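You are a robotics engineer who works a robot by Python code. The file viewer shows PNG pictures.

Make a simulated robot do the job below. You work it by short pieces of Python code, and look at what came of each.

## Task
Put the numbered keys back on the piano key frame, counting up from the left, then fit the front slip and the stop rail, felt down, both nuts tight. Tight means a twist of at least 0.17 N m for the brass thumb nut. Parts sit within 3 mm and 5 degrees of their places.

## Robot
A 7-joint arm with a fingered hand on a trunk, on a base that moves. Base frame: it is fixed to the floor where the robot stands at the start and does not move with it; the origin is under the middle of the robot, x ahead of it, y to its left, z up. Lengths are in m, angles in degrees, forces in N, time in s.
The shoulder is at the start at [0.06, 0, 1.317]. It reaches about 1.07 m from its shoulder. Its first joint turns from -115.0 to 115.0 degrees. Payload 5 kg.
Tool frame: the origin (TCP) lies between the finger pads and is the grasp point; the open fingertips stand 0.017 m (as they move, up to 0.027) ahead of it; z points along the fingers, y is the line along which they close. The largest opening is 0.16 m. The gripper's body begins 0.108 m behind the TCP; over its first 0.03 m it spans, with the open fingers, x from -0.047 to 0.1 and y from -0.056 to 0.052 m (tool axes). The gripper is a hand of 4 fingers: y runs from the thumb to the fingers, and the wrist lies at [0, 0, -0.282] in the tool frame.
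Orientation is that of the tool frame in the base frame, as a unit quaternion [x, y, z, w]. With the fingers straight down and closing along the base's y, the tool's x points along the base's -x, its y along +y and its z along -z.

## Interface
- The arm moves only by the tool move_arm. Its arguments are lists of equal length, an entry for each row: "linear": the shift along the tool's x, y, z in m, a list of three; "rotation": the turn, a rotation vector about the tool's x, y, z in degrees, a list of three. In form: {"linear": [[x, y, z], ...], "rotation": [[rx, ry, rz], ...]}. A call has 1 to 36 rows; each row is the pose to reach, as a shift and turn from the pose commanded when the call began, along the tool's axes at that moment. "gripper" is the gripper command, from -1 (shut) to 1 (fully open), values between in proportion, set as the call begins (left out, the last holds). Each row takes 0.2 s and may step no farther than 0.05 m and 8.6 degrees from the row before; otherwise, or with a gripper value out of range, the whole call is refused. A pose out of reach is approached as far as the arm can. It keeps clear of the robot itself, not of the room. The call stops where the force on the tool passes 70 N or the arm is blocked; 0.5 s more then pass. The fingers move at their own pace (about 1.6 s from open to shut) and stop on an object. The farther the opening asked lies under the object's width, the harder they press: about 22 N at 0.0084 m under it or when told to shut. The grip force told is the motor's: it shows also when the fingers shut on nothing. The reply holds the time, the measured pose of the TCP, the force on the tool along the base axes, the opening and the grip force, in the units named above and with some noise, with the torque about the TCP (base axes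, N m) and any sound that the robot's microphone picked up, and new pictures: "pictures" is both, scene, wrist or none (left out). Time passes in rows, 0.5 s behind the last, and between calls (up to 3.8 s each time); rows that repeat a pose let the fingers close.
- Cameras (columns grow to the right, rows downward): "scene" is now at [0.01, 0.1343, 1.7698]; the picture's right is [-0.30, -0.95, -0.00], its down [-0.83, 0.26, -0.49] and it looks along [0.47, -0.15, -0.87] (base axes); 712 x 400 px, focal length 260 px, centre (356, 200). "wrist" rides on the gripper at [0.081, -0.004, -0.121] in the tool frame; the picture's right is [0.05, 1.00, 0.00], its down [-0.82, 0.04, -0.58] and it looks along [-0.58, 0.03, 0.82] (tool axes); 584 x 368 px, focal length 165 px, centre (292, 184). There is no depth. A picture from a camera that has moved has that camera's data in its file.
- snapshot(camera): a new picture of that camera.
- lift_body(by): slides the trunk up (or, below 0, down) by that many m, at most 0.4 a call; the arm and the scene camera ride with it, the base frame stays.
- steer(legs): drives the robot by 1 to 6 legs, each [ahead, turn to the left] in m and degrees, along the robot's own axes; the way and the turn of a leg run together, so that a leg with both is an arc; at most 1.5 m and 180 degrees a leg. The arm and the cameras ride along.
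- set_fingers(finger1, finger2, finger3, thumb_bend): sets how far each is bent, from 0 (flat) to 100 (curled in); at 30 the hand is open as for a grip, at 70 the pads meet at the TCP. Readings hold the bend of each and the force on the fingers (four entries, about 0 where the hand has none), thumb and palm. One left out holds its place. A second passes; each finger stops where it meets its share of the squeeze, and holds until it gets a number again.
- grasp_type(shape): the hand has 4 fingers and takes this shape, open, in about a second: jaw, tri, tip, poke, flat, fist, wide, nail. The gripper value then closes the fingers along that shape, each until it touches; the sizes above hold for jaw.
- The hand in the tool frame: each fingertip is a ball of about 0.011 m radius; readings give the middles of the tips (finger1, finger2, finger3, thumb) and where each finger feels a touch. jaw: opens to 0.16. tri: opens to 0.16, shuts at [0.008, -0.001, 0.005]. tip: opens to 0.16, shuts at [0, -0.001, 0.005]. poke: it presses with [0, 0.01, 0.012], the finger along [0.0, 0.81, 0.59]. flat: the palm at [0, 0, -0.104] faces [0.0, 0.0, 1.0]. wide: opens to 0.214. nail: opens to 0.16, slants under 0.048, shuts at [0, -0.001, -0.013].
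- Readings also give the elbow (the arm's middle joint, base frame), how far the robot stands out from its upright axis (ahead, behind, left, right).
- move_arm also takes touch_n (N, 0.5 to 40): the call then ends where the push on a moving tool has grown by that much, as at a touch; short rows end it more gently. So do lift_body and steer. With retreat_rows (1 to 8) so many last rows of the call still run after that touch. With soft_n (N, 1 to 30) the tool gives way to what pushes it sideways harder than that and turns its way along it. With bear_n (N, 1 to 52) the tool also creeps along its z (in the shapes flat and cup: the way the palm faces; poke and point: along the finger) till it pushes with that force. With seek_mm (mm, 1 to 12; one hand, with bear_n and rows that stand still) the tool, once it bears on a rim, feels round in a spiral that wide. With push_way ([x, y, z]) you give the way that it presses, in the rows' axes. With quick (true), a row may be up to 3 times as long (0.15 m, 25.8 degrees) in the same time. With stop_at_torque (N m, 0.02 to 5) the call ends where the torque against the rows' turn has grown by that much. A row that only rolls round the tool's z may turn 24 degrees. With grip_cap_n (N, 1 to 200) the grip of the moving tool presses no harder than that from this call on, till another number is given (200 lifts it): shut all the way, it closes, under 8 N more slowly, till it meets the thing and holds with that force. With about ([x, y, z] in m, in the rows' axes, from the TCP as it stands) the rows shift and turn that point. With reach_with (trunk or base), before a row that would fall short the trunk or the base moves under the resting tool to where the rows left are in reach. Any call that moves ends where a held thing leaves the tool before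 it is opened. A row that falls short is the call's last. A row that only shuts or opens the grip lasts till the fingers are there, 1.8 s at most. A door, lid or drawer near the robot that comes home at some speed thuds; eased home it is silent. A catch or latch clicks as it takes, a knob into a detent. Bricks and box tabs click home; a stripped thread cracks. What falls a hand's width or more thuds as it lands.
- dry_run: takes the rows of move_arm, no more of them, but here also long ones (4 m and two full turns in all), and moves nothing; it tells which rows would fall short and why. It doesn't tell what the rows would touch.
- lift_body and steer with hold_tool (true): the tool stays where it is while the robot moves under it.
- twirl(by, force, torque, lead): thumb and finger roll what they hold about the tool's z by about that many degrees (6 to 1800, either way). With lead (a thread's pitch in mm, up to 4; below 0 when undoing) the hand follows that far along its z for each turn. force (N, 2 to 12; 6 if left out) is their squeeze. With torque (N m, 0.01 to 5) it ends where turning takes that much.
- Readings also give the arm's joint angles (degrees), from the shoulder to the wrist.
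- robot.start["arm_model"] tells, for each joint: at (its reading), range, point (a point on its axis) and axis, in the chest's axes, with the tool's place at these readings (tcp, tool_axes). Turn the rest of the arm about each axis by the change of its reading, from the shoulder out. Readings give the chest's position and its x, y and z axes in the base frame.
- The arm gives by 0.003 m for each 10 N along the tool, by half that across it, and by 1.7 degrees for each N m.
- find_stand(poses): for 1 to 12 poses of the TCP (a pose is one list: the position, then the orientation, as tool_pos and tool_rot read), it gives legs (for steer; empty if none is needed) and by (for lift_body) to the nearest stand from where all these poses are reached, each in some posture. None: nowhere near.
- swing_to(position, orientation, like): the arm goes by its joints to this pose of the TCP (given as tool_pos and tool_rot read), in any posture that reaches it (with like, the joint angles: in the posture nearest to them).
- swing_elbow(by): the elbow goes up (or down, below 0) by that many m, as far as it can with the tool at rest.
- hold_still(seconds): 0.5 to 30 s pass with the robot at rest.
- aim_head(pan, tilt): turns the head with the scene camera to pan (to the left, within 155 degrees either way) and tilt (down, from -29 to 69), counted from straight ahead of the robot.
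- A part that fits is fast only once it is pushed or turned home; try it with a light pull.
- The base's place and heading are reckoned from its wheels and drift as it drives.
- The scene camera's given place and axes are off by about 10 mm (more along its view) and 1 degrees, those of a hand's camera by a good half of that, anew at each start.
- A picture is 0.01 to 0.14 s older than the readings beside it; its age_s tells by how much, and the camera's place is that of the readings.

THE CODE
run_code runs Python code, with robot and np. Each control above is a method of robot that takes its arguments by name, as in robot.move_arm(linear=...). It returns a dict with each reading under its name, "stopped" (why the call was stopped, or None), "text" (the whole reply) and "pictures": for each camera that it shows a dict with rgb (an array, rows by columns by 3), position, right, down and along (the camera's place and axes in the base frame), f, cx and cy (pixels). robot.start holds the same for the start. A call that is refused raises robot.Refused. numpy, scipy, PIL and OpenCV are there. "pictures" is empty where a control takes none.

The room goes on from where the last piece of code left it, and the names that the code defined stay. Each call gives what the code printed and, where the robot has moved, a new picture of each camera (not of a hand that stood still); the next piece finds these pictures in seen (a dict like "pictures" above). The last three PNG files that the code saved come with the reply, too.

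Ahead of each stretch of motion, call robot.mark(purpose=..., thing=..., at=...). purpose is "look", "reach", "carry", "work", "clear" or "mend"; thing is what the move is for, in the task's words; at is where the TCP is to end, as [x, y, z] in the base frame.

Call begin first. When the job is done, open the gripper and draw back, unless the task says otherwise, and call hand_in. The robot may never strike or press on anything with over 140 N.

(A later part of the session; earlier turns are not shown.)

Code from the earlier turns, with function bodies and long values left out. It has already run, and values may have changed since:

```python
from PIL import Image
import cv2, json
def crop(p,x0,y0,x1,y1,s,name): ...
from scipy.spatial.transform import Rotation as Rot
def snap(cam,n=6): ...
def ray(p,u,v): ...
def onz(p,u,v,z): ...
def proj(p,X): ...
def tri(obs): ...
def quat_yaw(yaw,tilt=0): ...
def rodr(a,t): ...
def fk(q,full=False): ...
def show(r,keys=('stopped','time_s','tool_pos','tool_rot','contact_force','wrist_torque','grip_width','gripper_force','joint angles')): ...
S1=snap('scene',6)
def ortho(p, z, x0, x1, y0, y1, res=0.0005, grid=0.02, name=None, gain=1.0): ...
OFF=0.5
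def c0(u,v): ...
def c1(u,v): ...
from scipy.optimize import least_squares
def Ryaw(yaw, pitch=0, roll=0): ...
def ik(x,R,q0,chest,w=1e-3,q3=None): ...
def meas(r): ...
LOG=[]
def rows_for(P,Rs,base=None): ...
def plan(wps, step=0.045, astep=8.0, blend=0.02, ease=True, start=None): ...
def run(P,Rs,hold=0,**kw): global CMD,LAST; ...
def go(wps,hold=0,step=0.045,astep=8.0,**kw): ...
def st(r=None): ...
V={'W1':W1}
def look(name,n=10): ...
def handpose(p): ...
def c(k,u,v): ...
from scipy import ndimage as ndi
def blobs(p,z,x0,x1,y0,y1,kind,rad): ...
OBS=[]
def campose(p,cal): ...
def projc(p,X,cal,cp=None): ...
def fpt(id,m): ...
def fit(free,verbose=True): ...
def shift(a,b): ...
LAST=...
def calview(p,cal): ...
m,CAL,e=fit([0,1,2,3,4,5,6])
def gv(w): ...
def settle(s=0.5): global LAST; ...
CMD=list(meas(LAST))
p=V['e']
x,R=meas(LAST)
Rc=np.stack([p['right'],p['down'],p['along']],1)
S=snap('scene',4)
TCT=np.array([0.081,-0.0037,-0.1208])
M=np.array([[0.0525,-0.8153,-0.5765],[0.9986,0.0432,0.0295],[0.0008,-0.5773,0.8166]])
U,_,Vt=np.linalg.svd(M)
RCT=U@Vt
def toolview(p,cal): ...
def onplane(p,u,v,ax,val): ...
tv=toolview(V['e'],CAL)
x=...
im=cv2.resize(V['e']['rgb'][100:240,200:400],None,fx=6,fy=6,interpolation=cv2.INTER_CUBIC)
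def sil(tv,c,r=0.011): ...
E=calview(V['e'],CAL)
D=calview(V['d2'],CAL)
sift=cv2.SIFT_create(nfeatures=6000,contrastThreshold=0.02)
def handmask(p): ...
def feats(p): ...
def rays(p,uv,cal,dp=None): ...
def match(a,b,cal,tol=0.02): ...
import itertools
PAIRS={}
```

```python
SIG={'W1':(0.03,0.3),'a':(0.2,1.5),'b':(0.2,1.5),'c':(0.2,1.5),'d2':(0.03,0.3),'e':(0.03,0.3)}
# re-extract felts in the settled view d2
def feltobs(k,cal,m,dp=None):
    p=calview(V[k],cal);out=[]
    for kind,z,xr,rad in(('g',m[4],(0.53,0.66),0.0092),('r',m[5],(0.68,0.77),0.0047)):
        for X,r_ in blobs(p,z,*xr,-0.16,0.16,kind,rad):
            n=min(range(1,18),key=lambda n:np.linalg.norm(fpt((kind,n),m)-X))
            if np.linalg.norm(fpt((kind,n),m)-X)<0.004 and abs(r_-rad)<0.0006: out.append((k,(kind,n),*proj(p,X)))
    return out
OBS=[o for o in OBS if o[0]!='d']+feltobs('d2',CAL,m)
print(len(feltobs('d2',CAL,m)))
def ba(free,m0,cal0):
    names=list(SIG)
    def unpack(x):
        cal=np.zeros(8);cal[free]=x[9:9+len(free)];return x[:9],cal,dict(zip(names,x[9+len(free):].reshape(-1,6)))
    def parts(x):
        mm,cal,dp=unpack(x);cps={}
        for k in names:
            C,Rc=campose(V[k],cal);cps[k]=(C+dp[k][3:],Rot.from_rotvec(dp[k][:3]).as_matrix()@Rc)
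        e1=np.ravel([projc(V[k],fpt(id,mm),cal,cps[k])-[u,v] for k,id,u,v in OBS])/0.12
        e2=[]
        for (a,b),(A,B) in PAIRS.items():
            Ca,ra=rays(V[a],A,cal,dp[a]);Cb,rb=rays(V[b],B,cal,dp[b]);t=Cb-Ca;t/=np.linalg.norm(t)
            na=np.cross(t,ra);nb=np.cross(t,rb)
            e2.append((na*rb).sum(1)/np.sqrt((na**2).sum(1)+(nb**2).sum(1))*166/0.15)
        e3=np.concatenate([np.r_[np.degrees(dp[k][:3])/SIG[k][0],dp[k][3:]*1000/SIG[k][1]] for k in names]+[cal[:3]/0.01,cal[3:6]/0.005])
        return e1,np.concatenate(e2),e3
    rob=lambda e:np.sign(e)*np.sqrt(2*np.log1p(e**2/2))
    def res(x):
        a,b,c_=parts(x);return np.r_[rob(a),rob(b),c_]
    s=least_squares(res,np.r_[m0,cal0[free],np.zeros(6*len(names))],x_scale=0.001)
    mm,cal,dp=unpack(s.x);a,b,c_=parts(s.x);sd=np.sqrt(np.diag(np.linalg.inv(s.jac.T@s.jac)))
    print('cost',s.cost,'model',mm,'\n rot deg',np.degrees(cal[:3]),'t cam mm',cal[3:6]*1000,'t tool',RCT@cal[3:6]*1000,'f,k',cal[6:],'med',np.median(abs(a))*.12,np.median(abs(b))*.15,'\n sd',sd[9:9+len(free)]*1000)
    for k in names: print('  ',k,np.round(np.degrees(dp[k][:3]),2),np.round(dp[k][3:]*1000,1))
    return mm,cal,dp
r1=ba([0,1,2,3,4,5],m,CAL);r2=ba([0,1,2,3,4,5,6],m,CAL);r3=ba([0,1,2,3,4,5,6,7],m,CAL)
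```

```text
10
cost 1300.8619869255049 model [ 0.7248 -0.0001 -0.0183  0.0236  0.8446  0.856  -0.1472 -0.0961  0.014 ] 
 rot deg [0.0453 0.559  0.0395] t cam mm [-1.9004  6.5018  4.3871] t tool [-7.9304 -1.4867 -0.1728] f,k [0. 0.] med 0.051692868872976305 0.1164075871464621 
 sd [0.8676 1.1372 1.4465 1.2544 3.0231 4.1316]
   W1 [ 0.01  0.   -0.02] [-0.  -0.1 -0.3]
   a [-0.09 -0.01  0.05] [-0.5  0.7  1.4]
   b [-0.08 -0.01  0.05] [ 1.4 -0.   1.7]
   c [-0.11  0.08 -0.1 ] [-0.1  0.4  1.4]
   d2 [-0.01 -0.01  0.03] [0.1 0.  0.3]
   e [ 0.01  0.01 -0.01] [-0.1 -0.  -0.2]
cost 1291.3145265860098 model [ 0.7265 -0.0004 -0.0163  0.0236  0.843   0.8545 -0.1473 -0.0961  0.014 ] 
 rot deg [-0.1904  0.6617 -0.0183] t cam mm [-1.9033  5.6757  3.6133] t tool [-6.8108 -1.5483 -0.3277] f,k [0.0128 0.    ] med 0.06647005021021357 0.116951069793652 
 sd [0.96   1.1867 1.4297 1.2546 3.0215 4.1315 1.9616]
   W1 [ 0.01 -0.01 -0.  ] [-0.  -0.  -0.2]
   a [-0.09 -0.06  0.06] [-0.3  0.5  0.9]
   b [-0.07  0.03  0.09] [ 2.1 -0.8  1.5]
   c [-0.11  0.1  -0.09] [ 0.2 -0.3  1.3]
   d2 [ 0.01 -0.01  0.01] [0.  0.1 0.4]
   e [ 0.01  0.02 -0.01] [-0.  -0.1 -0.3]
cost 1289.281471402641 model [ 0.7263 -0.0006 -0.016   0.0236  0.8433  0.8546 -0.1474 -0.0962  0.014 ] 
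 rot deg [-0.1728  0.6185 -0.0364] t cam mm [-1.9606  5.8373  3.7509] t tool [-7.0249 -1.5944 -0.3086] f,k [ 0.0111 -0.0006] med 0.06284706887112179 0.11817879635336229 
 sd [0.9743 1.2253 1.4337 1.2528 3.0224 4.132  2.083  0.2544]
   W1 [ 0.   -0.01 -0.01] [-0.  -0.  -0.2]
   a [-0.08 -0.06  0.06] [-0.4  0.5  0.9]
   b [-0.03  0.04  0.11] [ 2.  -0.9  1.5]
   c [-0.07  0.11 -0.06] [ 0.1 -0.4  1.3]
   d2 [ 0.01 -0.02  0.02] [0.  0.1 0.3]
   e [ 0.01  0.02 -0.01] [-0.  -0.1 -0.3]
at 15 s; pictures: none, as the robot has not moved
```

```python
m,CAL,DP=r1
def overlay_tips(p,tips,cal,box,s,name):
    x0,y0,x1,y1=box
    im=cv2.resize(np.clip(p['f32'][y0:y1,x0:x1]*1.5,0,255).astype(np.uint8),None,fx=s,fy=s,interpolation=cv2.INTER_CUBIC)
    tv=toolview(p,cal)
    for c_ in tips:
        for u,v in sil(tv,np.array(c_)): cv2.circle(im,(int((u-x0)*s),int((v-y0)*s)),1,(255,255,0),-1)
    Image.fromarray(im).save(name)
overlay_tips(V['e'],[[0.03,0.0178,0.006],[0,0.0178,0.006],[-0.03,0.0178,0.006],[0,-0.0207,0.0036]],CAL,(200,100,400,240),6,'a.png')
overlay_tips(V['a'],[[0.03,0.0898,0.006],[0,0.0898,0.006],[-0.03,0.0898,0.006],[0,-0.0915,0.0039]],CAL,(130,110,470,240),4,'b.png')
tv=toolview(V['e'],CAL)
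for h in (0.011,0.0125,0.014):
  for n,(u,v),x in [('f1 dip',(923,187),0.03+h),('f2 dip',(860,428),h),('f3 dip',(800,615),-0.03+h),('th ip',(286,412),h)]:
    print(h,n,onplane(tv,200+u/6,100+v/6,0,x))
```

```text
0.011 f1 dip [ 0.041   0.0388 -0.0112]
0.011 f2 dip [ 0.011   0.0384 -0.0132]
0.011 f3 dip [-0.019   0.0364 -0.0151]
0.011 th ip [ 0.011  -0.0333 -0.0158]
0.0125 f1 dip [ 0.0425  0.0368 -0.0163]
0.0125 f2 dip [ 0.0125  0.0373 -0.0158]
0.0125 f3 dip [-0.0175  0.0357 -0.0169]
0.0125 th ip [ 0.0125 -0.0327 -0.0183]
0.014 f1 dip [ 0.044   0.0347 -0.0215]
0.014 f2 dip [ 0.014   0.0363 -0.0184]
0.014 f3 dip [-0.016   0.035  -0.0186]
0.014 th ip [ 0.014  -0.032  -0.0208]
at 15 s; pictures: a.png, b.png
```

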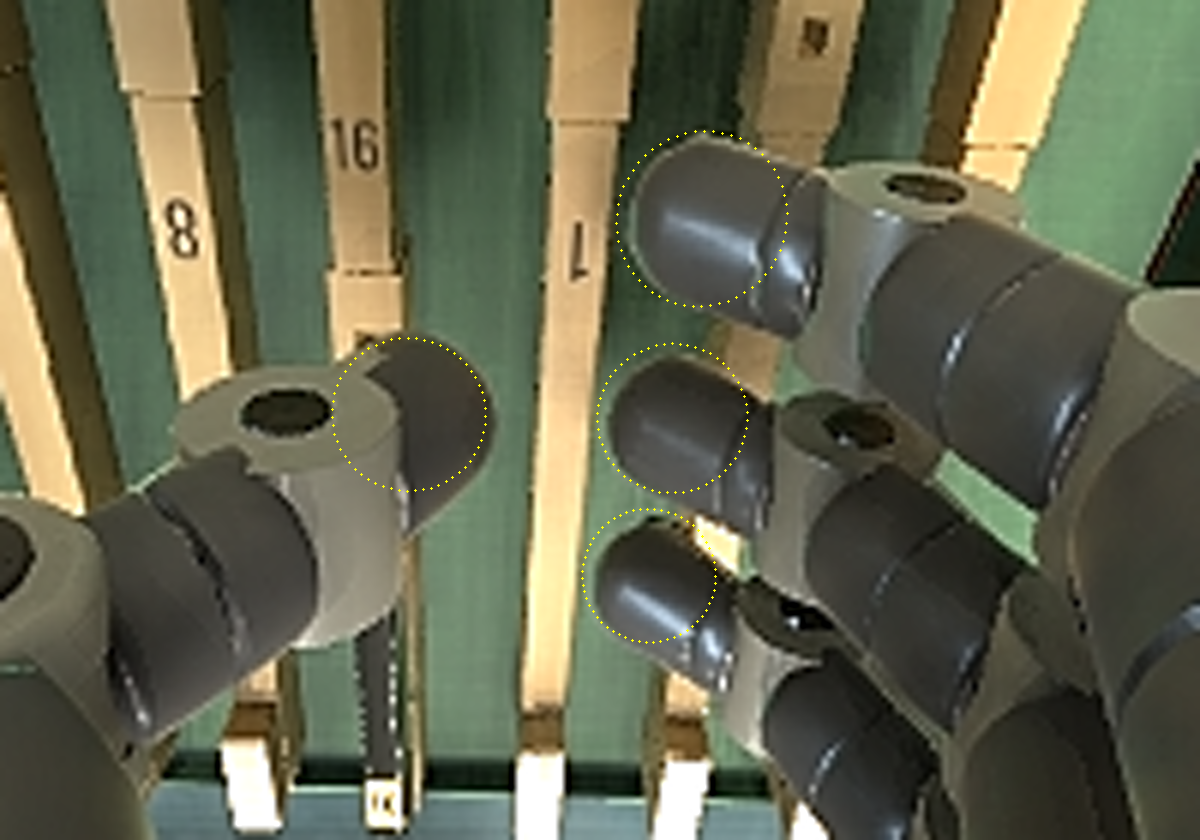

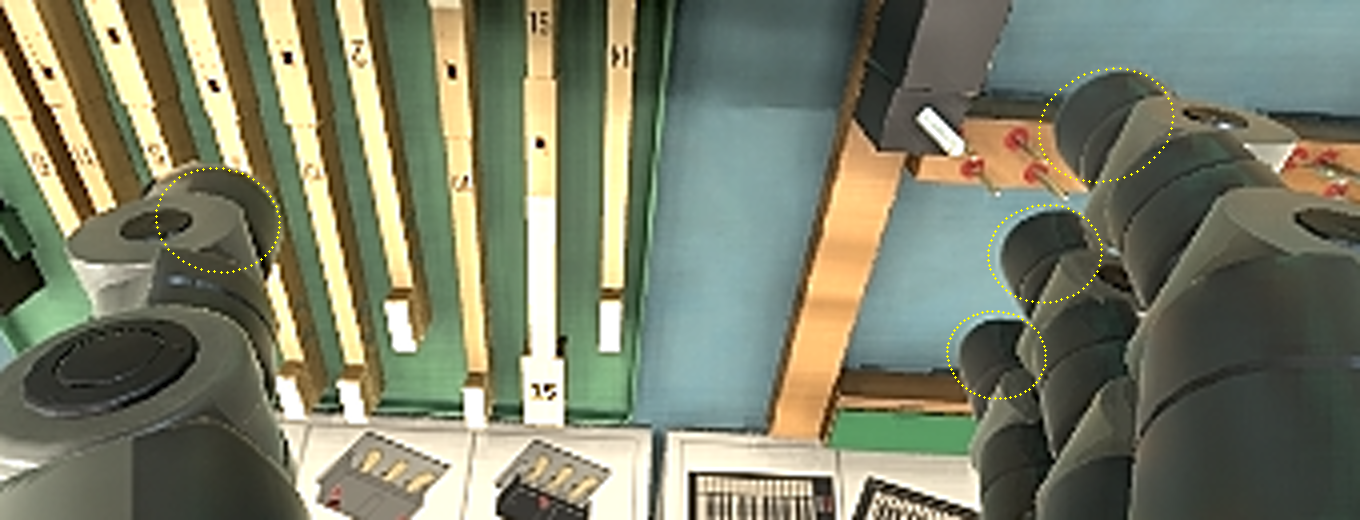

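```python
# fingertip silhouette points (hand-picked on the enlarged pictures): view, tip centre, radius id, pixel
def pe(u,v): return (200+(u+.5)/6,100+(v+.5)/6)
def pa(u,v): return (130+(u+.5)/4,110+(v+.5)/4)
TIP=[]
for c_,rid,pts in [([0.03,0.0178,0.006],0,[pe(633,215),pe(645,262),pe(645,172)]),([0,0.0178,0.006],0,[pe(610,425),pe(622,462),pe(632,378),pe(680,357)]),
   ([-0.03,0.0178,0.006],0,[pe(594,580),pe(607,615),pe(615,538)]),([0,-0.0207,0.0036],1,[pe(494,412),pe(480,468),pe(470,358),pe(410,332)]),
   ([0.03,0.0898,0.006],0,[pa(1054,140),pa(1072,95),pa(1125,72)]),([0,0.0898,0.006],0,[pa(1001,258),pa(1020,222),pa(1060,210)]),([-0.03,0.0898,0.006],0,[pa(959,357),pa(972,332),pa(1005,320)]),
   ([0,-0.0915,0.0039],1,[pa(281,222),pa(262,182),pa(222,166)])]:
    for q in pts: TIP.append((np.array(c_),rid,q))
TVp=dict(V['e']);TVp['position']=TCT;TVp['right'],TVp['down'],TVp['along']=RCT.T
def tipres(cal,rads):
    C,d=rays(TVp,np.array([t[2] for t in TIP]),cal)
    return np.array([np.linalg.norm(np.cross(t[0]-C,dd))-rads[t[1]] for t,dd in zip(TIP,d)])
def holepix(p,X,win=4):
    u,v=proj(p,X);g=p['f32'].mean(2)
    for it in range(2):
        i,j=int(v),int(u);w=g[i-win:i+win+1,j-win:j+win+1]
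        Y,Xx=np.mgrid[i-win:i+win+1,j-win:j+win+1]
        bg=np.median(g[i-win:i+win+1,j-3:j+4]);a=np.clip(bg*0.8-w,0,None)*(np.hypot(Xx+.5-u,Y+.5-v)<win)
        u,v=(a*(Xx+.5)).sum()/a.sum(),(a*(Y+.5)).sum()/a.sum()
    return u,v
def ba(free,m0,cal0,dp0=None):
    names=list(SIG);n0=11+len(free)
    def unpack(x):
        cal=np.zeros(8);cal[free]=x[11:n0];return x[:9],cal,dict(zip(names,x[n0:].reshape(-1,6)))
    def parts(x):
        mm,cal,dp=unpack(x);cps={}
        for k in names:
            C,Rc=campose(V[k],cal);cps[k]=(C+dp[k][3:],Rot.from_rotvec(dp[k][:3]).as_matrix()@Rc)
        e1=np.ravel([projc(V[k],fpt(id,mm),cal,cps[k])-[u,v] for k,id,u,v in OBS])/0.12
        e2=[]
        for (a,b),(A,B) in PAIRS.items():
            Ca,ra=rays(V[a],A,cal,dp[a]);Cb,rb=rays(V[b],B,cal,dp[b]);t=Cb-Ca;t/=np.linalg.norm(t)
            na=np.cross(t,ra);nb=np.cross(t,rb)
            e2.append((na*rb).sum(1)/np.sqrt((na**2).sum(1)+(nb**2).sum(1))*166/0.15)
        e3=np.concatenate([np.r_[np.degrees(dp[k][:3])/SIG[k][0],dp[k][3:]*1000/SIG[k][1]] for k in names]+[cal[:3]/0.01,cal[3:6]/0.005,tipres(cal,x[9:11])/0.0005])
        return e1,np.concatenate(e2),e3
    rob=lambda e:np.sign(e)*np.sqrt(2*np.log1p(e**2/2))
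    def res(x):
        a,b,c_=parts(x/1000);return np.r_[rob(a),rob(b),c_]
    x0=np.r_[m0,0.01,0.0115,cal0[free],np.zeros(6*len(names)) if dp0 is None else np.concatenate([dp0.get(k,np.zeros(6)) for k in names])]*1000
    s=least_squares(res,x0,x_scale='jac',ftol=1e-10,xtol=1e-10,max_nfev=60)
    x=s.x/1000;mm,cal,dp=unpack(x);a,b,c_=parts(x);sd=np.sqrt(np.diag(np.linalg.inv(s.jac.T@s.jac)))
    print('cost',s.cost,'model',mm,'rads',x[9:11],'\n rot deg',np.degrees(cal[:3]),'t tool',RCT@cal[3:6]*1000,'f,k',cal[6:],'med',np.median(abs(a))*.12,np.median(abs(b))*.15,'\n sd',sd[:n0],'\n tips',np.round(tipres(cal,x[9:11])*1000,1))
    for k in names: print('  ',k,np.round(np.degrees(dp[k][:3]),2),np.round(dp[k][3:]*1000,1))
    return mm,cal,dp
m,CAL,DP=ba([0,1,2,3,4,5],m,CAL,DP)
E=calview(V['e'],CAL);D=calview(V['d2'],CAL)
for n,a,b in [('h1',(667,277),(877,36)),('h4',(780,340),(857,229)),('h12',(911,293),(965,286))]:
    print(n,tri([(E,92+(a[0]+.5)/3.2,(a[1]+.5)/3.2),(D,280+(b[0]+.5)/4.5,(b[1]+.5)/4.5)]))
```

```text
cost 1306.1797543996088 model [ 0.7249 -0.0007 -0.0172  0.0236  0.8425  0.8539 -0.1472 -0.0961  0.014 ] rads [0.0098 0.012 ] 
 rot deg [ 0.0671  0.598  -0.0107] t tool [-8.7442 -2.1525  2.0131] f,k [0. 0.] med 0.05341248757008543 0.11653608457819899 
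 sd [0.344  0.3317 0.851  0.0218 0.5075 0.5135 0.1374 0.0995 0.0714 0.2621 0.2804 0.8482 0.6842 0.7643 0.3574 0.2408 0.4852] 
 tips [-0.1 -0.3  0.5  0.1  0.2 -0.5 -0.4 -0.1 -0.3 -0.4 -0.2  0.1 -0.   0.1  0.3  0.2  0.5  0.1  0.2  0.5 -0.1 -0.5 -0.2 -0.   0.3 -0.2]
   W1 [ 0.01  0.   -0.02] [-0.  -0.1 -0.4]
   a [-0.09 -0.01  0.05] [-0.8  0.7  1.3]
   b [-0.07 -0.    0.05] [ 0.8 -0.1  1.7]
   c [-0.11  0.08 -0.09] [-0.6  0.4  1.4]
   d2 [-0.01 -0.01  0.04] [-0.   0.1  0.3]
   e [ 0.01  0.01 -0.  ] [ 0.1 -0.1 -0.2]
h1 (array([0.7554, 0.4084, 0.8418]), [array([0.2, 0.2]), array([ 0. , -0.3])])
h4 (array([0.7893, 0.3927, 0.8413]), [array([0.2, 0.1]), array([-0. , -0.2])])
h12 (array([0.8241, 0.4052, 0.8414]), [array([0., 0.]), array([-0., -0.])])
at 15 s; pictures: none, as the robot has not moved
```

```python
def strip(p,O,ex,ey,s0,s1,t0,t1,res=0.0002):
    ss=np.arange(s0,s1,res);ts=np.arange(t0,t1+res/2,res)
    X=O+ss[:,None,None]*ex+ts[None,:,None]*ey
    uv=proj(p,X).astype(np.float32)
    im=cv2.remap(p['f32'],uv[...,0]-OFF,uv[...,1]-OFF,cv2.INTER_CUBIC,borderValue=(0,0,0))
    ok=(uv[...,0]>1.5)&(uv[...,0]<582.5)&(uv[...,1]>1.5)&(uv[...,1]<366)
    return ss,ts,im,ok
def keyedges(p,O,ex,ey,segs,win=0.003):
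    out=[]
    for s0,s1,w in segs:
        ss,ts,im,ok=strip(p,O,ex,ey,s0,s1,-0.014,0.014)
        L=im[...,0]*0.8+im[...,1]*0.2
        for a in range(0,len(ss)-9,15):
            if not ok[a:a+15].all(): continue
            pr=L[a:a+15].mean(0);g=ndi.gaussian_filter1d(pr,1.5,order=1);e=[]
            for sg in(1,-1):
                msk=abs(ts+sg*w/2)<win;gg=np.where(msk,sg*g,0);i=gg.argmax()
                sel=(abs(ts-ts[i])<0.0009);ww=np.clip(sg*g,0,None)*sel;ww=np.clip(ww-0.2*ww.max(),0,None)
                e.append(((ww*ts).sum()/max(ww.sum(),1e-9),gg[i]))
            out.append((ss[a:a+15].mean(),e[0][0],e[1][0],min(e[0][1],e[1][1]),w))
    return np.array(out)
def holefit(p,O,ex,ey,r=0.008):
    ss,ts,im,ok=strip(p,O,ex,ey,-r,r,-0.0036,0.0036);L=im.mean(2)
    bg=np.percentile(L,70);sm=ndi.uniform_filter(L,(20,14));i,j=np.unravel_index(sm.argmin(),sm.shape)
    lo=L[max(i-5,0):i+6,max(j-4,0):j+5].mean()
    a=np.clip((bg-L)/(bg-lo),0,1);a=np.clip((a-0.25)/0.5,0,1)*(abs(ss-ss[i])<0.0045)[:,None]
    return (a.sum(1)@ss)/a.sum(),(a.sum(0)@ts)/a.sum(),a.sum(0).max()*0.0002,a.sum(1).max()*0.0002,lo/bg
def dirs(yaw): 
    a=np.radians(yaw);return np.array([np.cos(a),np.sin(a),0]),np.array([-np.sin(a),np.cos(a),0])
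O=np.array([0.7554,0.4084,0.8415]);ex,ey=dirs(-92.8)
ed=keyedges(E,O,ex,ey,[(-0.06,-0.004,0.012),(0.004,0.026,0.012),(0.03,0.16,0.0105)])
print(np.round(np.c_[ed[:,0],(ed[:,1]+ed[:,2])/2,ed[:,2]-ed[:,1],ed[:,3]/1000]*1000,2))
print(np.array(holefit(E,O,ex,ey))*1000)
ortho(E,0.8415,0.55,0.87,0.19,0.49,0.0003,0.02,'b.png')
```

```text
[[-49.6   -0.12  13.21  20.21]
 [-46.6   -0.08  13.11  17.53]
 [-43.6   -0.11  13.15  19.99]
 [-40.6   -0.24  13.13  20.79]
 [-37.6   -0.24  13.15  19.27]
 [-34.6   -0.22  12.99  19.68]
 [-31.6   -0.26  13.04  20.7 ]
 [-28.6   -0.27  13.29  20.55]
 [-25.6   -0.33  13.26  14.2 ]
 [-22.6   -0.33  13.1   12.7 ]
 [-19.6   -0.3   13.23  12.45]
 [-16.6   -0.46  13.32  16.14]
 [-13.6   -0.4   13.49  14.14]
 [-10.6   -0.4   13.12  14.02]
 [ -7.6   -0.36  13.3   12.97]
 [ -5.1   -0.43  13.49  13.05]
 [  5.4   -0.36  13.03  12.58]
 [  8.4   -0.41  13.46  13.35]
 [ 11.4   -0.51  13.31  11.34]
 [ 14.4   -0.48  13.31  12.73]
 [ 17.4   -0.35  13.39  11.06]
 [ 20.4   -0.31  12.91  14.15]
 [ 23.4   -0.33  12.97  11.59]
 [ 31.4   -0.55  10.89  14.55]
 [ 34.4   -0.52  10.72   9.95]
 [ 37.4   -0.51  10.28  10.45]
 [ 40.4   -0.43  10.39  11.58]
 [ 43.4   -0.45  10.22   9.92]
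 [ 46.4   -0.55  10.04  11.37]
 [ 49.4   -0.63  10.41  12.56]
 [ 52.4   -0.48  10.57  11.2 ]
 [ 55.4   -0.47  10.66  11.39]
 [ 58.4   -0.38  10.32  13.82]
 [ 61.4   -0.42  10.04  13.3 ]
 [ 64.4   -0.31  10.14  13.75]
 [ 67.4   -0.49  10.54  12.43]
 [ 70.4   -0.72  10.22  12.39]
 [ 73.4   -0.6   10.1   11.42]
 [ 76.4   -0.52  10.24  10.24]
 [ 79.4   -0.56   9.95   7.8 ]
 [ 82.4   -0.63   9.65   8.66]
 [ 85.4   -0.56   9.63  12.47]
 [ 88.4   -0.55   9.99  13.16]
 [ 91.4   -0.51  10.23  13.15]
 [ 94.4   -0.58  10.47  11.35]
 [ 97.4   -0.47  10.58  10.67]
 [100.4   -0.67  10.17  10.62]
 [103.4   -0.56   9.99  12.18]
 [106.4   -0.43  10.03  13.19]
 [109.4   -0.35  10.01  12.54]
 [112.4   -0.31   9.85  10.06]
 [115.4   -0.48   9.74  10.54]
 [118.4   -0.65   9.96  13.43]
 [121.4   -0.69  10.26  13.44]
 [124.4   -0.61  10.43  14.64]
 [127.4   -0.5   10.53  13.86]
 [130.4   -0.42  10.42  11.13]
 [133.4   -0.45  10.13  10.23]
 [136.4   -0.51   9.75  11.82]
 [139.4   -0.43   9.68  12.63]
 [142.4   -0.32   9.78  13.19]
 [145.4   -0.23   9.91  14.08]
 [148.4   -0.3   10.24  11.98]
 [151.4   -0.4   10.46   9.64]
 [154.4   -0.62  10.47   8.44]
 [157.4   -0.72  10.19   9.06]]
[-0.229  -0.3195  5.2737  4.1793 23.2669]
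at 15 s; pictures: b.png
```

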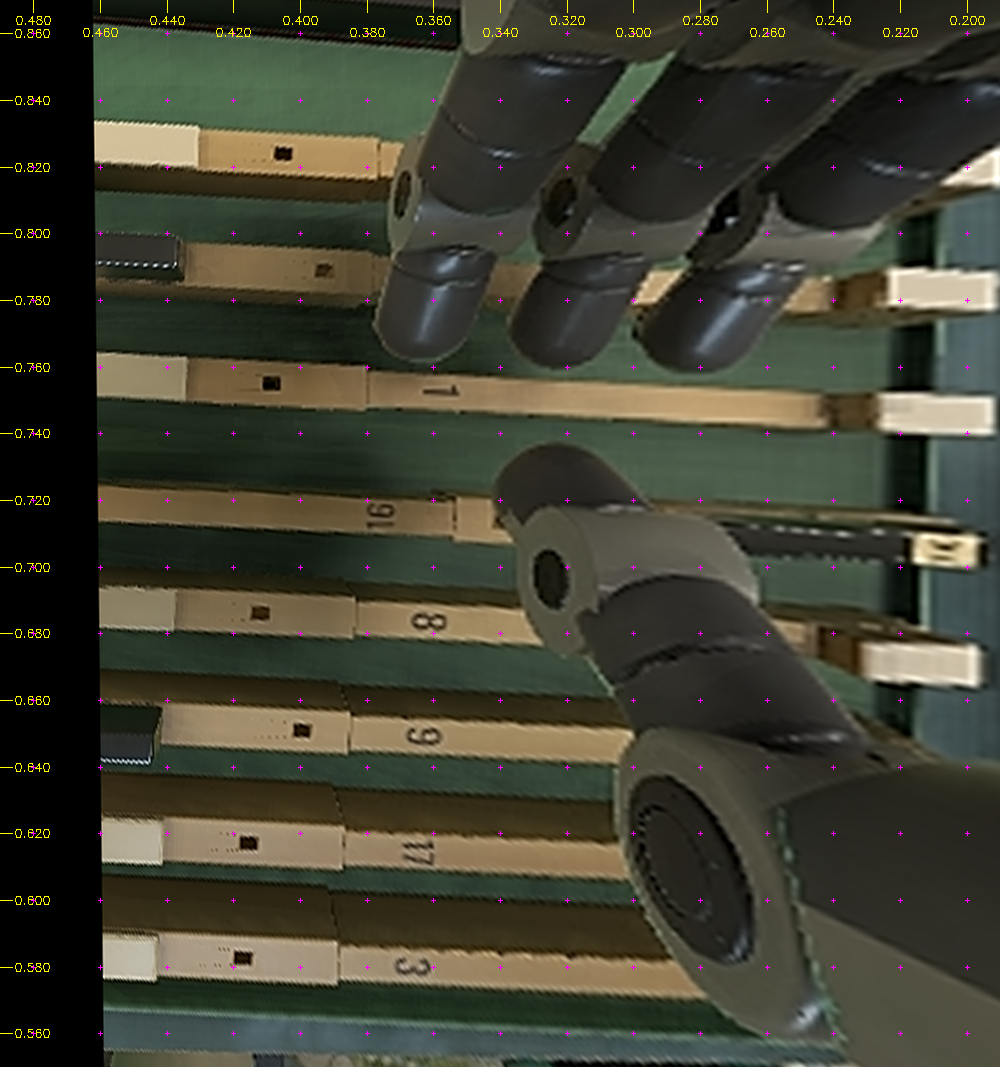

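```python
def ypr(R): return (R*Rot.from_quat([0,1,0,0]).inv()).as_euler('ZYX',degrees=True)
def keyfit(p,O,yaw,black=False,segs=None,verbose=True):
    O=np.array(O,float)
    for it in range(3):
        ex,ey=dirs(yaw)
        sg=segs or ([(-0.04,-0.005,0.012),(0.018,0.145,0.0101)] if black else [(-0.06,-0.005,0.0128),(0.005,0.026,0.0128),(0.031,0.16,0.0101)])
        ed=keyedges(p,O,ex,ey,sg,win=0.003 if it==0 else 0.0018)
        w=ed[:,2]-ed[:,1];ok=(abs(w-ed[:,4])<0.0013)&(ed[:,3]>3)
        s_,c_=ed[ok,0],(ed[ok,1]+ed[ok,2])/2
        f=least_squares(lambda q:(q[0]+q[1]*s_-c_)*1000,[0,0],loss='soft_l1',f_scale=0.15).x
        O=O+ey*f[0];yaw+=np.degrees(f[1]);ex,ey=dirs(yaw)
        h=holefit(p,O,ex,ey);O=O+ex*h[0]
    rear=ok&(ed[:,4]<0.011);front=ok&~rear
    info=dict(n=(int(front.sum()),int(rear.sum())),rms=round(float(np.std(f[0]+f[1]*s_-c_)*1000),2),wf=round(float(np.median(w[front])*1000),2) if front.any() else None,wr=round(float(np.median(w[rear])*1000),2) if rear.any() else None,hole=np.round(np.array(h[1:4])*1000,2),dark=round(float(h[4]),2))
    if verbose: print('key',O,round(yaw,3),info)
    return O,yaw,info
def sync(name=None,n=8,wait=0.5):
    global CMD
    if wait: settle(wait)
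    p=look(name or 'tmp',n);x,R=handpose(p);CMD=[x,R];xm,Rm=meas(LAST)
    print('hand',x,np.round(ypr(R),2),'read-cam',np.round((xm-x)*1000,1),np.round(ypr(Rm)-ypr(R),2))
    return calview(p,CAL)
O1,Y1,_=keyfit(E,O,-92.8)
CMD=list(handpose(V['e']));print(CMD[0],ypr(CMD[1]))
ex,ey=dirs(Y1);G=O1+ex*0.068
go([((G[0],G[1],0.865),Ryaw(Y1))],step=0.012,gripper=gv(0.0135));st()
P_=sync('f');st();print(LAST['fingertips'],G)
keyfit(P_,O1,Y1)
print(tri([(P_,*holepix(P_,O1)),(D,280+877.5/4.5,36.5/4.5)]))
crop(V['f'],192,0,392,240,5,'a.png')
```

```text
key [0.7551 0.4086 0.8415] -92.88 {'n': (22, 43), 'rms': 0.12, 'wf': 13.19, 'wr': 10.19, 'hole': array([0.04, 5.27, 4.19]), 'dark': 0.03}
[0.7485 0.3493 0.8911] [-92.8397   0.2939  -0.1018]
t 16.5 pos [0.7509 0.3375 0.864 ] ypr [-92.68  -0.09  -0.24] dCMD [-0.7 -3.2 -1. ] F [-0.4, -0.5, 0.6] T [-0.02, 0.05, 0.03] w 0.0144 gf 0.1 ff [0.0, 0.0, 0.0, 0.0, 0.0, 0.0] q [-9.1, 49.2, 36.1, 83.2, -50.4, 68.3, 36.6] STOP None
    ["joints allow a turn about the tool's z of: [230.0, -210.0]"]
hand [0.7517 0.3375 0.8643] [-92.73  -0.13  -0.18] read-cam [-1.   0.  -0.4] [ 0.05 -0.12 -0.06]
t 17.0 pos [0.7507 0.3375 0.8639] ypr [-92.68  -0.25  -0.24] dCMD [-1.   0.  -0.4] F [0.8, -0.3, -0.2] T [-0.02, 0.0, -0.01] w 0.0136 gf 0.0 ff [0.0, 0.1, 0.1, 0.0, 0.0, 0.0] q [-9.2, 49.2, 36.1, 83.2, -50.4, 68.4, 36.6] STOP None
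    ['mean force: [0.2, -0.34, 0.23]']
[[0.0299, 0.017, 0.0075], [-0.0004, 0.0168, 0.0063], [-0.0298, 0.0173, 0.0062], [0.0, -0.0189, 0.0035]] [0.7516 0.3407 0.8415]
key [0.754  0.4074 0.8415] -92.794 {'n': (16, 43), 'rms': 0.14, 'wf': 13.18, 'wr': 10.01, 'hole': array([0.01, 5.36, 4.03]), 'dark': 0.06}
(array([0.7544, 0.4079, 0.8431]), [array([0.8, 0.7]), array([ 0.2, -1. ])])
at 17 s; pictures: scene, wrist, a.png
```

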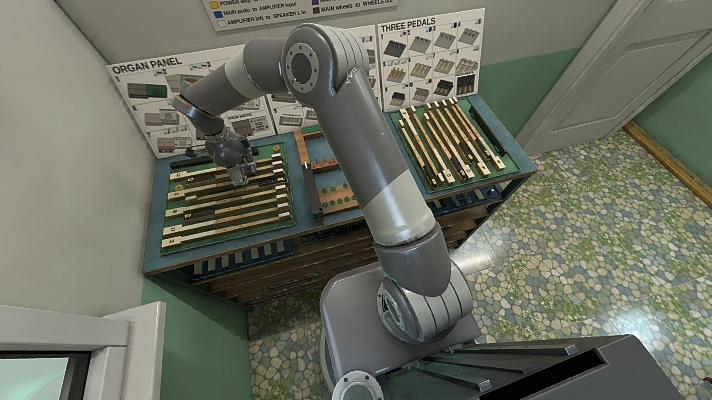

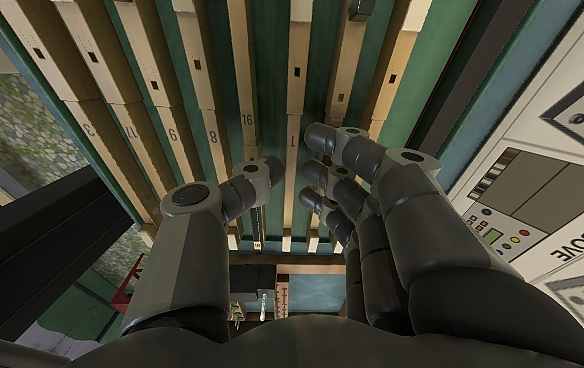

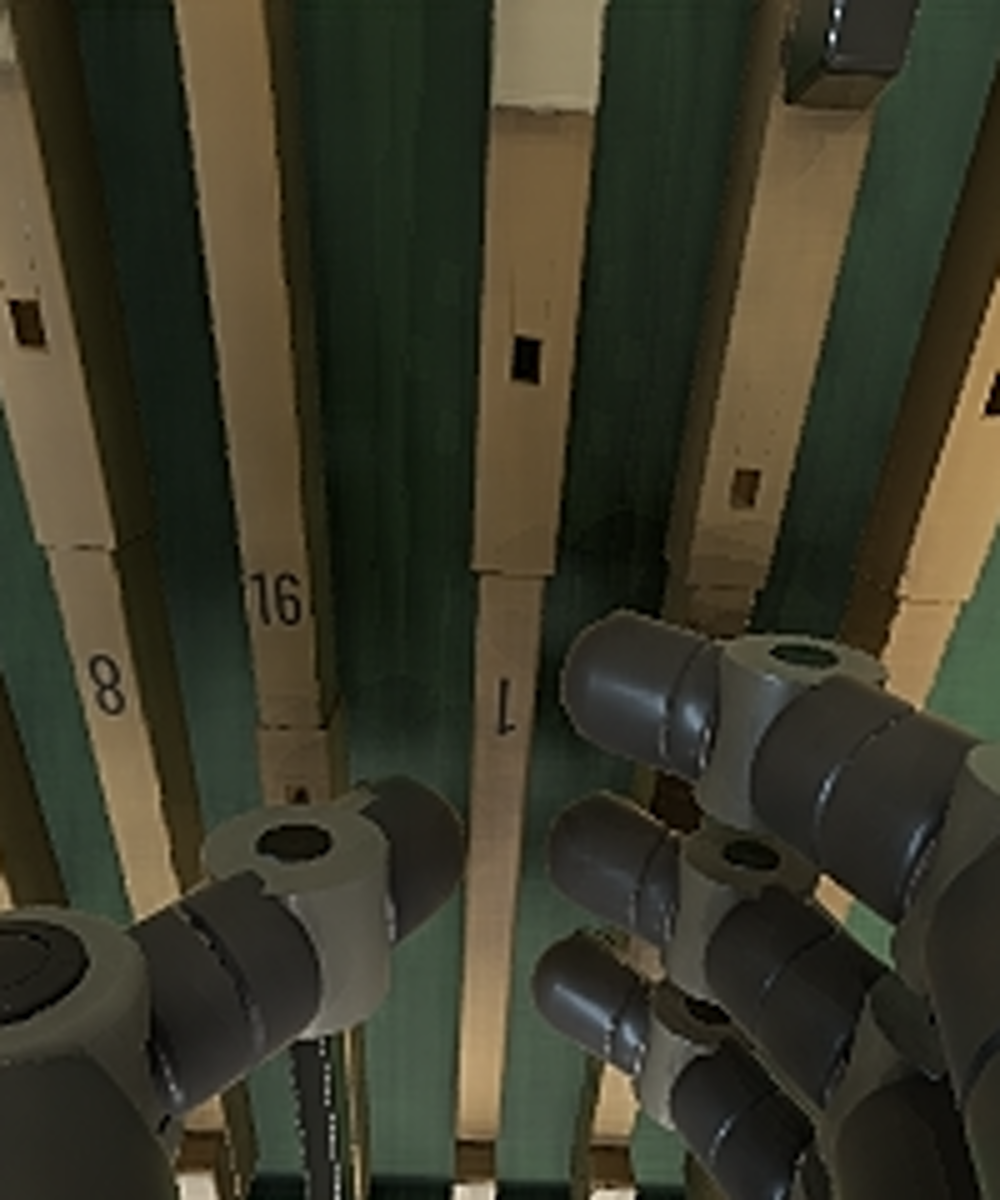

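```python
O1,Y1,_=keyfit(P_,O1,Y1);ex,ey=dirs(Y1);G=O1+ex*0.069
go([((G[0],G[1],0.856),Ryaw(Y1)),((G[0],G[1],0.8465),Ryaw(Y1))],step=0.004,touch_n=2);st()
P_=sync('g');st();print(LAST['fingertips'],G)
keyfit(P_,O1,Y1)
crop(V['g'],192,0,392,240,5,'a.png')
```

```text
key [0.754  0.4074 0.8415] -92.794 {'n': (16, 43), 'rms': 0.14, 'wf': 13.18, 'wr': 10.01, 'hole': array([0.01, 5.36, 4.03]), 'dark': 0.06}
t 18.4 pos [0.7513 0.3394 0.846 ] ypr [-92.68   0.17   0.32] dCMD [ 0.6  0.9 -0.5] F [-0.3, 1.2, 1.2] T [0.03, -0.04, 0.01] w 0.0135 gf 0.1 ff [1.0, 0.1, 0.0, 0.1, 0.0, 0.0] q [-9.4, 50.2, 35.5, 84.2, -50.5, 65.4, 38.5] STOP None
    ['touch: [[0.0299, 0.0371, 0.002], -, -, -]', "joints allow a turn about the tool's z of: [230.0, -210.0]"]
hand [0.7513 0.339  0.846 ] [-92.65   0.24   0.37] read-cam [0.  0.4 0. ] [-0.03 -0.07 -0.05]
t 18.9 pos [0.7513 0.3394 0.846 ] ypr [-92.68   0.17   0.32] dCMD [0.  0.4 0. ] F [-0.6, 0.0, 0.0] T [0.03, 0.0, 0.0] w 0.0135 gf 0.2 ff [0.4, 0.0, 0.0, 0.0, 0.0, 0.0] q [-9.4, 50.2, 35.5, 84.2, -50.5, 65.4, 38.5] STOP None
    ['mean force: [-0.1, -0.06, 0.34]', 'touch: [[0.0299, 0.0366, 0.0028], -, -, -]']
[[0.0298, 0.0167, 0.0057], [-0.0004, 0.0168, 0.0063], [-0.0298, 0.0173, 0.0062], [0.0, -0.0189, 0.0035]] [0.7507 0.3385 0.8415]
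key [0.7537 0.4079 0.8415] -92.763 {'n': (15, 43), 'rms': 0.12, 'wf': 13.12, 'wr': 10.1, 'hole': array([0.02, 5.31, 4.11]), 'dark': 0.05}
at 19 s; pictures: scene, wrist, a.png
```

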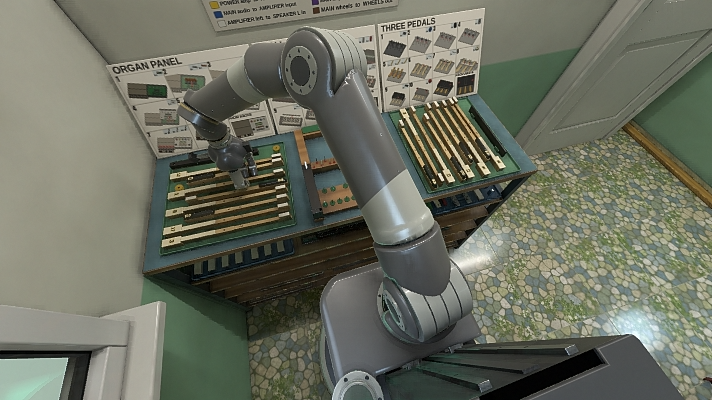

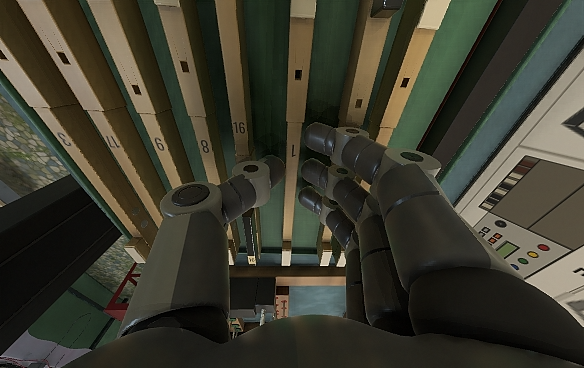

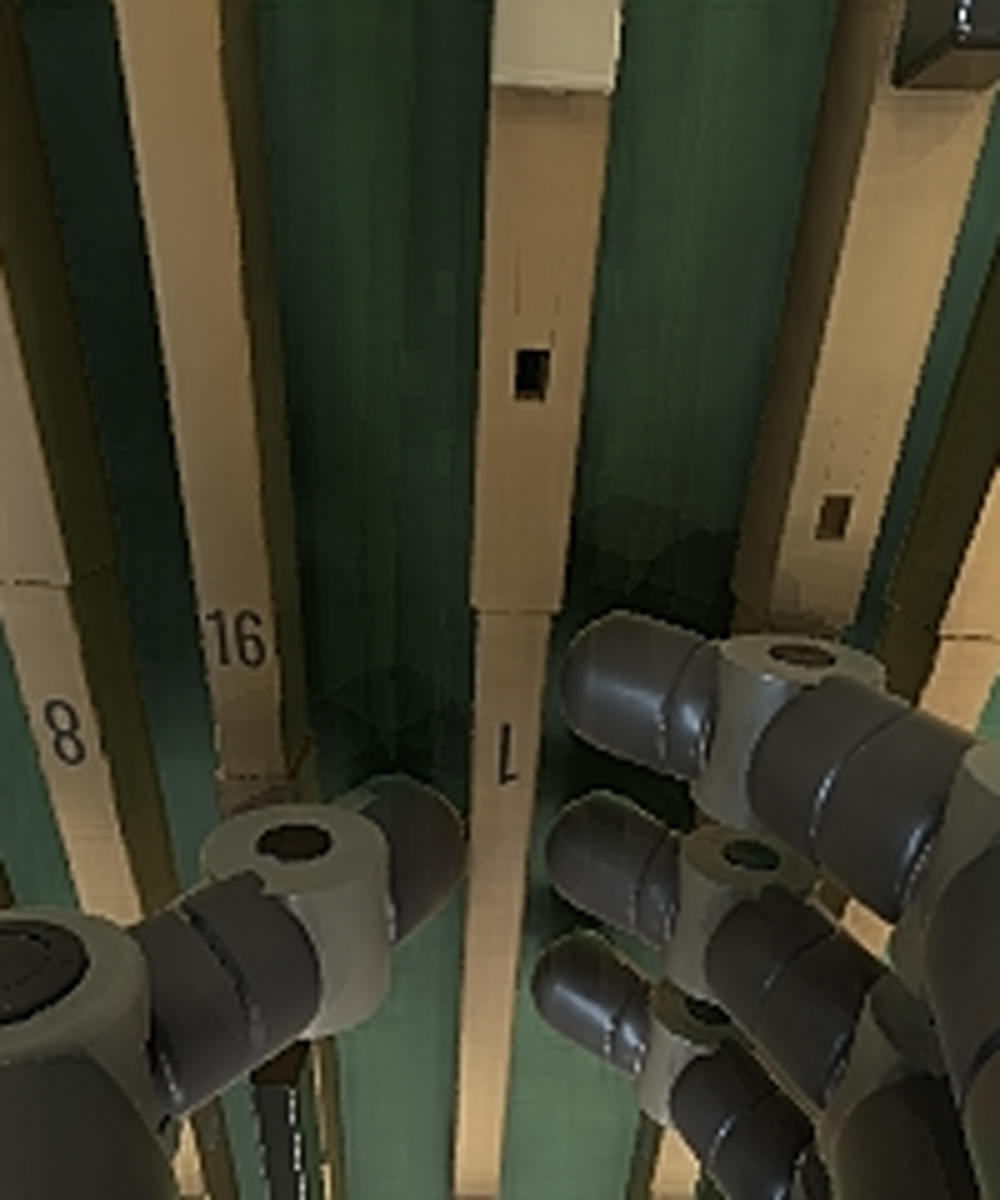

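```python
keyfit(E,[0.7893,0.3927,0.8415],-92.8,True,segs=[(-0.04,-0.005,0.012),(0.005,0.012,0.012)]);keyfit(P_,[0.788,0.392,0.8415],-92.8,True,segs=[(-0.04,-0.005,0.012),(0.005,0.012,0.012)])
go([(CMD[0],CMD[1])],hold=2,gripper=-1,grip_cap_n=12);st()
P_=sync('h');st();print(LAST['fingertips'])
keyfit(P_,O1,Y1)
crop(V['h'],192,0,392,240,5,'a.png')
```

```text
key [0.7889 0.3929 0.8415] -92.72 {'n': (14, 0), 'rms': 0.04, 'wf': 13.01, 'wr': None, 'hole': array([-0.07,  5.29,  4.26]), 'dark': 0.37}
numpy/_core/_methods.py:222: RuntimeWarning: Degrees of freedom <= 0 for slice
  ret = _var(a, axis=axis, dtype=dtype, out=out, ddof=ddof,
numpy/_core/_methods.py:180: RuntimeWarning: invalid value encountered in divide
  arrmean = um.true_divide(arrmean, div, out=arrmean,
numpy/_core/_methods.py:214: RuntimeWarning: invalid value encountered in scalar divide
  ret = ret.dtype.type(ret / rcount)
key [0.7873 0.3787 0.8415] -92.8 {'n': (0, 0), 'rms': nan, 'wf': None, 'wr': None, 'hole': array([-0.77,  6.94,  6.94]), 'dark': 0.38}
t 20.4 pos [0.7514 0.3394 0.8458] ypr [-92.68   0.17   0.32] dCMD [ 0.1  0.4 -0.2] F [-0.3, -0.5, -0.3] T [-0.01, -0.02, 0.0] w 0.0074 gf 12.0 ff [3.6, 3.4, 3.5, 0.1, 10.6, 0.0] q [-9.5, 50.3, 35.4, 84.1, -50.5, 65.4, 38.5] STOP None
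    ['mean force: [0.01, -0.3, 0.34]', 'touch: [[0.0295, 0.0032, 0.006], [0.0, 0.0041, 0.0062], [-0.0299, 0.0041, 0.0068], [-0.0004, -0.0064, 0.0031]]', "joints allow a turn about the tool's z of: [230.0, -210.0]"]
hand [0.7514 0.339  0.8458] [-92.68   0.25   0.36] read-cam [0.  0.4 0. ] [ 0.   -0.08 -0.03]
t 20.9 pos [0.7514 0.3394 0.8458] ypr [-92.68   0.17   0.32] dCMD [0.  0.4 0. ] F [0.5, -0.2, 0.4] T [-0.02, 0.02, -0.02] w 0.0074 gf 11.6 ff [3.6, 3.4, 3.5, 0.0, 10.7, 0.0] q [-9.4, 50.2, 35.5, 84.1, -50.5, 65.4, 38.5] STOP None
    ['mean force: [-0.11, -0.06, 0.05]', 'touch: [[0.0301, 0.0041, 0.0064], [-0.0003, 0.0033, 0.0064], [-0.0295, 0.0038, 0.0058], [-0.0003, -0.0056, 0.0042]]']
[[0.03, 0.0127, 0.0062], [0.0005, 0.013, 0.0057], [-0.0298, 0.0133, 0.0056], [-0.0002, -0.0159, 0.0032]]
key [0.7541 0.4079 0.8415] -92.681 {'n': (15, 40), 'rms': 0.23, 'wf': 13.25, 'wr': 9.94, 'hole': array([0.14, 5.35, 4.08]), 'dark': 0.16}
at 21 s; pictures: scene, wrist, a.png
```

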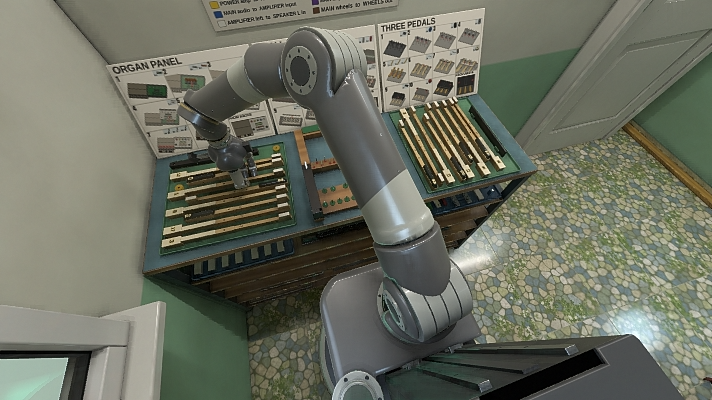

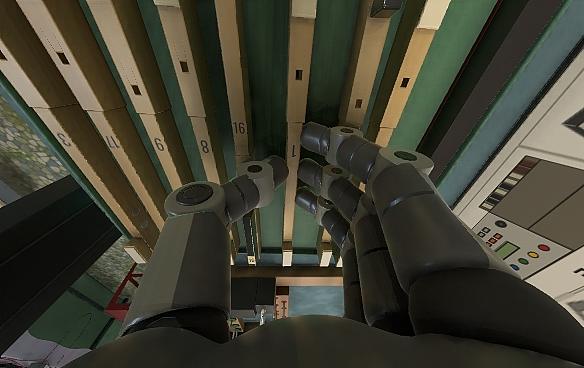

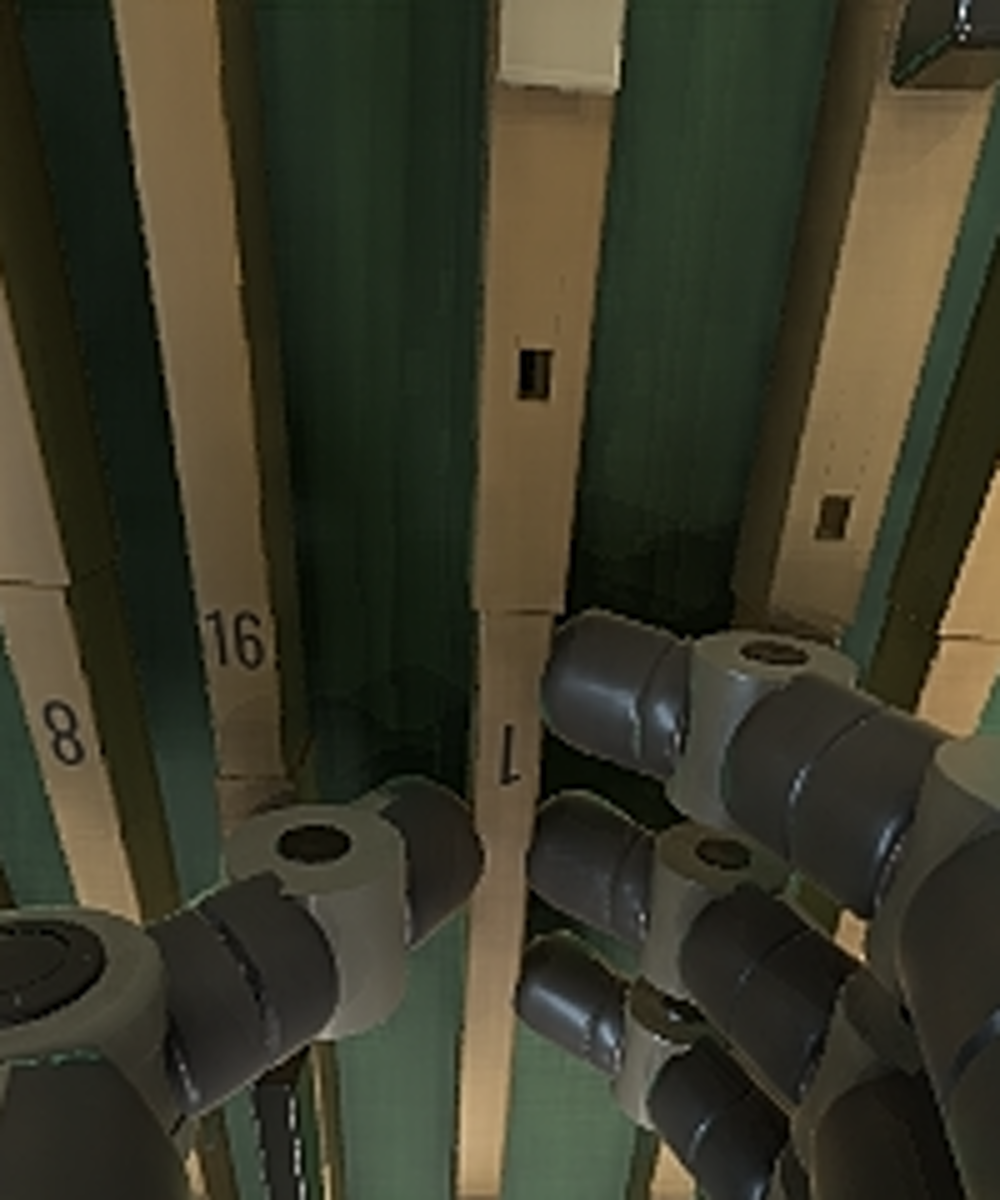

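```python
def cv(k):
    q=calview(V[k],CAL)
    if k in DP:
        Rr=Rot.from_rotvec(DP[k][:3]).as_matrix();q['position']=q['position']+DP[k][3:]
        for n in('right','down','along'): q[n]=Rr@q[n]
    return q
pts=[]
for (a,b),(A,B) in PAIRS.items():
    pa_,pb_=cv(a),cv(b)
    for u,w in zip(A,B):
        X,er=tri([(pa_,*u),(pb_,*w)])
        if max(abs(np.array(er)).ravel())<0.3 and X[0]>0.9 and X[2]>0.82: pts.append(X)
pts=np.array(pts);f=least_squares(lambda q:(q[0]+q[1]*pts[:,1]+q[2]*(pts[:,2]-0.85)-pts[:,0])*1000,[0.93,0,0],loss='cauchy').x
print('poster plane',f,len(pts),pts[:,2].max())
def c(k,u,v): return (cv(k),(u+.5)/2.5,(v+.5)/2.5)
for n,o in [('studR base',[c('a',903,347),c('b',580,318)]),('studL base',[c('a',1320,381),c('c',912,399)]),('studL top',[c('a',1382,398),c('c',937,430),c('b',1162,379)]),
 ('cheekL top back inner',[c('b',1105,334),c('c',887,388)]),('cheekR top back inner',[c('a',936,333),c('b',606,294)]),('back felt front right',[c('a',845,532),c('b',643,540),c('c',596,615)]),('back felt back right',[c('a',845,555),c('b',643,566),c('c',603,636)])]: print(n,tri(o))
# vertical sections through the pin rows
def section(p,O,eu,u0,u1,z0,z1,res=0.0002):
    us=np.arange(u0,u1,res);zs=np.arange(z1,z0,-res)
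    X=np.array([O[0],O[1],0])+us[None,:,None]*eu+zs[:,None,None]*np.array([0,0,1.])
    uv=proj(p,X).astype(np.float32);im=cv2.remap(p['f32'],uv[...,0]-OFF,uv[...,1]-OFF,cv2.INTER_CUBIC)
    im=np.clip(im*1.3,0,255).astype(np.uint8).copy()
    for g in np.arange(np.ceil(z0*200)/200,z1,0.005):
        r_=int(round((z1-g)/res));cv2.line(im,(0,r_),(8,r_),(255,255,0),1);cv2.line(im,(im.shape[1]-8,r_),(im.shape[1],r_),(255,255,0),1);cv2.putText(im,'%.3f'%g,(10,r_+4),0,0.35,(255,255,0),1)
        for c_ in range(100,im.shape[1],50): im[min(r_,im.shape[0]-1),c_]=(255,0,255)
    return im
FX,FY=dirs(np.degrees(m[2]))
a=section(cv('c'),[m[0],m[1]],-FY,-0.135,0.135,0.845,0.895)
b=section(cv('b'),[m[0],m[1]],-FY,-0.135,0.135,0.845,0.895)
c_=section(cv('d2'),[m[0],m[1]],-FY,-0.135,0.135,0.845,0.895)
d_=section(S1,[m[0],m[1]],-FY,-0.135,0.135,0.845,0.895)
Image.fromarray(np.vstack([a,b,c_])).save('a.png')
# key side: key 3's flank seen from view e
O3,Y3,_=keyfit(E,[0.583,0.417,0.8415],-92.8,segs=[(-0.04,-0.005,0.0128),(0.005,0.026,0.0128),(0.031,0.1,0.0101)])
ex,ey=dirs(Y3);a=section(E,O3+ey*0.00505,ex,0.0,0.2,0.81,0.865)
O12,Y12,_=keyfit(D,[0.8241,0.4052,0.8415],-92.8,segs=[(-0.04,-0.005,0.0128),(0.005,0.026,0.0128),(0.031,0.08,0.0101)])
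ex,ey=dirs(Y12);b=section(D,O12-ey*0.00505,ex,0.0,0.2,0.81,0.865)
Image.fromarray(np.vstack([a,b])).save('b.png')
for k,id,px in [('c',('g',17),(340,208)),('c',('g',15),(385,195)),('c',('g',13),(442,183)),('b',('g',2),(1118,152)),('b',('g',4),(1053,147)),('a',('g',2),(1362,222))]:
    p=cv(k);B=fpt(id,m);zs=np.arange(0.84,0.89,0.0002);uv=proj(p,np.c_[np.tile(B[:2],(len(zs),1)),zs]);d=np.linalg.norm(uv-(np.array(px)+.5)/2.5,axis=1);print(k,id,zs[d.argmin()],d.min())
```

```text
poster plane [0.9523 0.0178 0.5785] 602 1.026739554869691
studR base (array([ 0.7083, -0.1353,  0.8773]), [array([-0.1,  0.4]), array([-0. , -0.5])])
studL base (array([0.7134, 0.1345, 0.8776]), [array([-0.1, -0.8]), array([0.3, 0.9])])
studL top (array([0.7125, 0.1345, 0.9072]), [array([0.1, 0.4]), array([-0.2, -0.4]), array([ 0., -0.])])
cheekL top back inner (array([0.7007, 0.1199, 0.8822]), [array([-0.1, -0.2]), array([0.1, 0.2])])
cheekR top back inner (array([ 0.6965, -0.1205,  0.8812]), [array([ 0.1, -0.4]), array([-0. ,  0.5])])
back felt front right (array([ 0.8926, -0.1225,  0.8472]), [array([0.2, 0. ]), array([-0.4, -0. ]), array([ 0.3, -0.1])])
back felt back right (array([ 0.9116, -0.1212,  0.8572]), [array([-0.1, -0.2]), array([-0. , -0.1]), array([0.1, 0.3])])
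key [0.5826 0.4173 0.8415] -92.627 {'n': (19, 23), 'rms': 0.43, 'wf': 13.2, 'wr': 10.62, 'hole': array([0.11, 5.7 , 4.09]), 'dark': 0.14}
key [0.8241 0.405  0.8415] -93.1 {'n': (19, 16), 'rms': 0.4, 'wf': 12.46, 'wr': 10.57, 'hole': array([-0.01,  4.96,  3.72]), 'dark': 0.05}
c ('g', 17) 0.8637999999999973 0.22184330915252073
c ('g', 15) 0.866599999999997 0.1729212344581741
c ('g', 13) 0.8625999999999975 0.2659061703735242
b ('g', 2) 0.8639999999999973 0.02169610739287314
b ('g', 4) 0.8635999999999974 0.4689618742854814
a ('g', 2) 0.8645999999999973 0.31767152068369076
at 21 s; pictures: a.png, b.png
```

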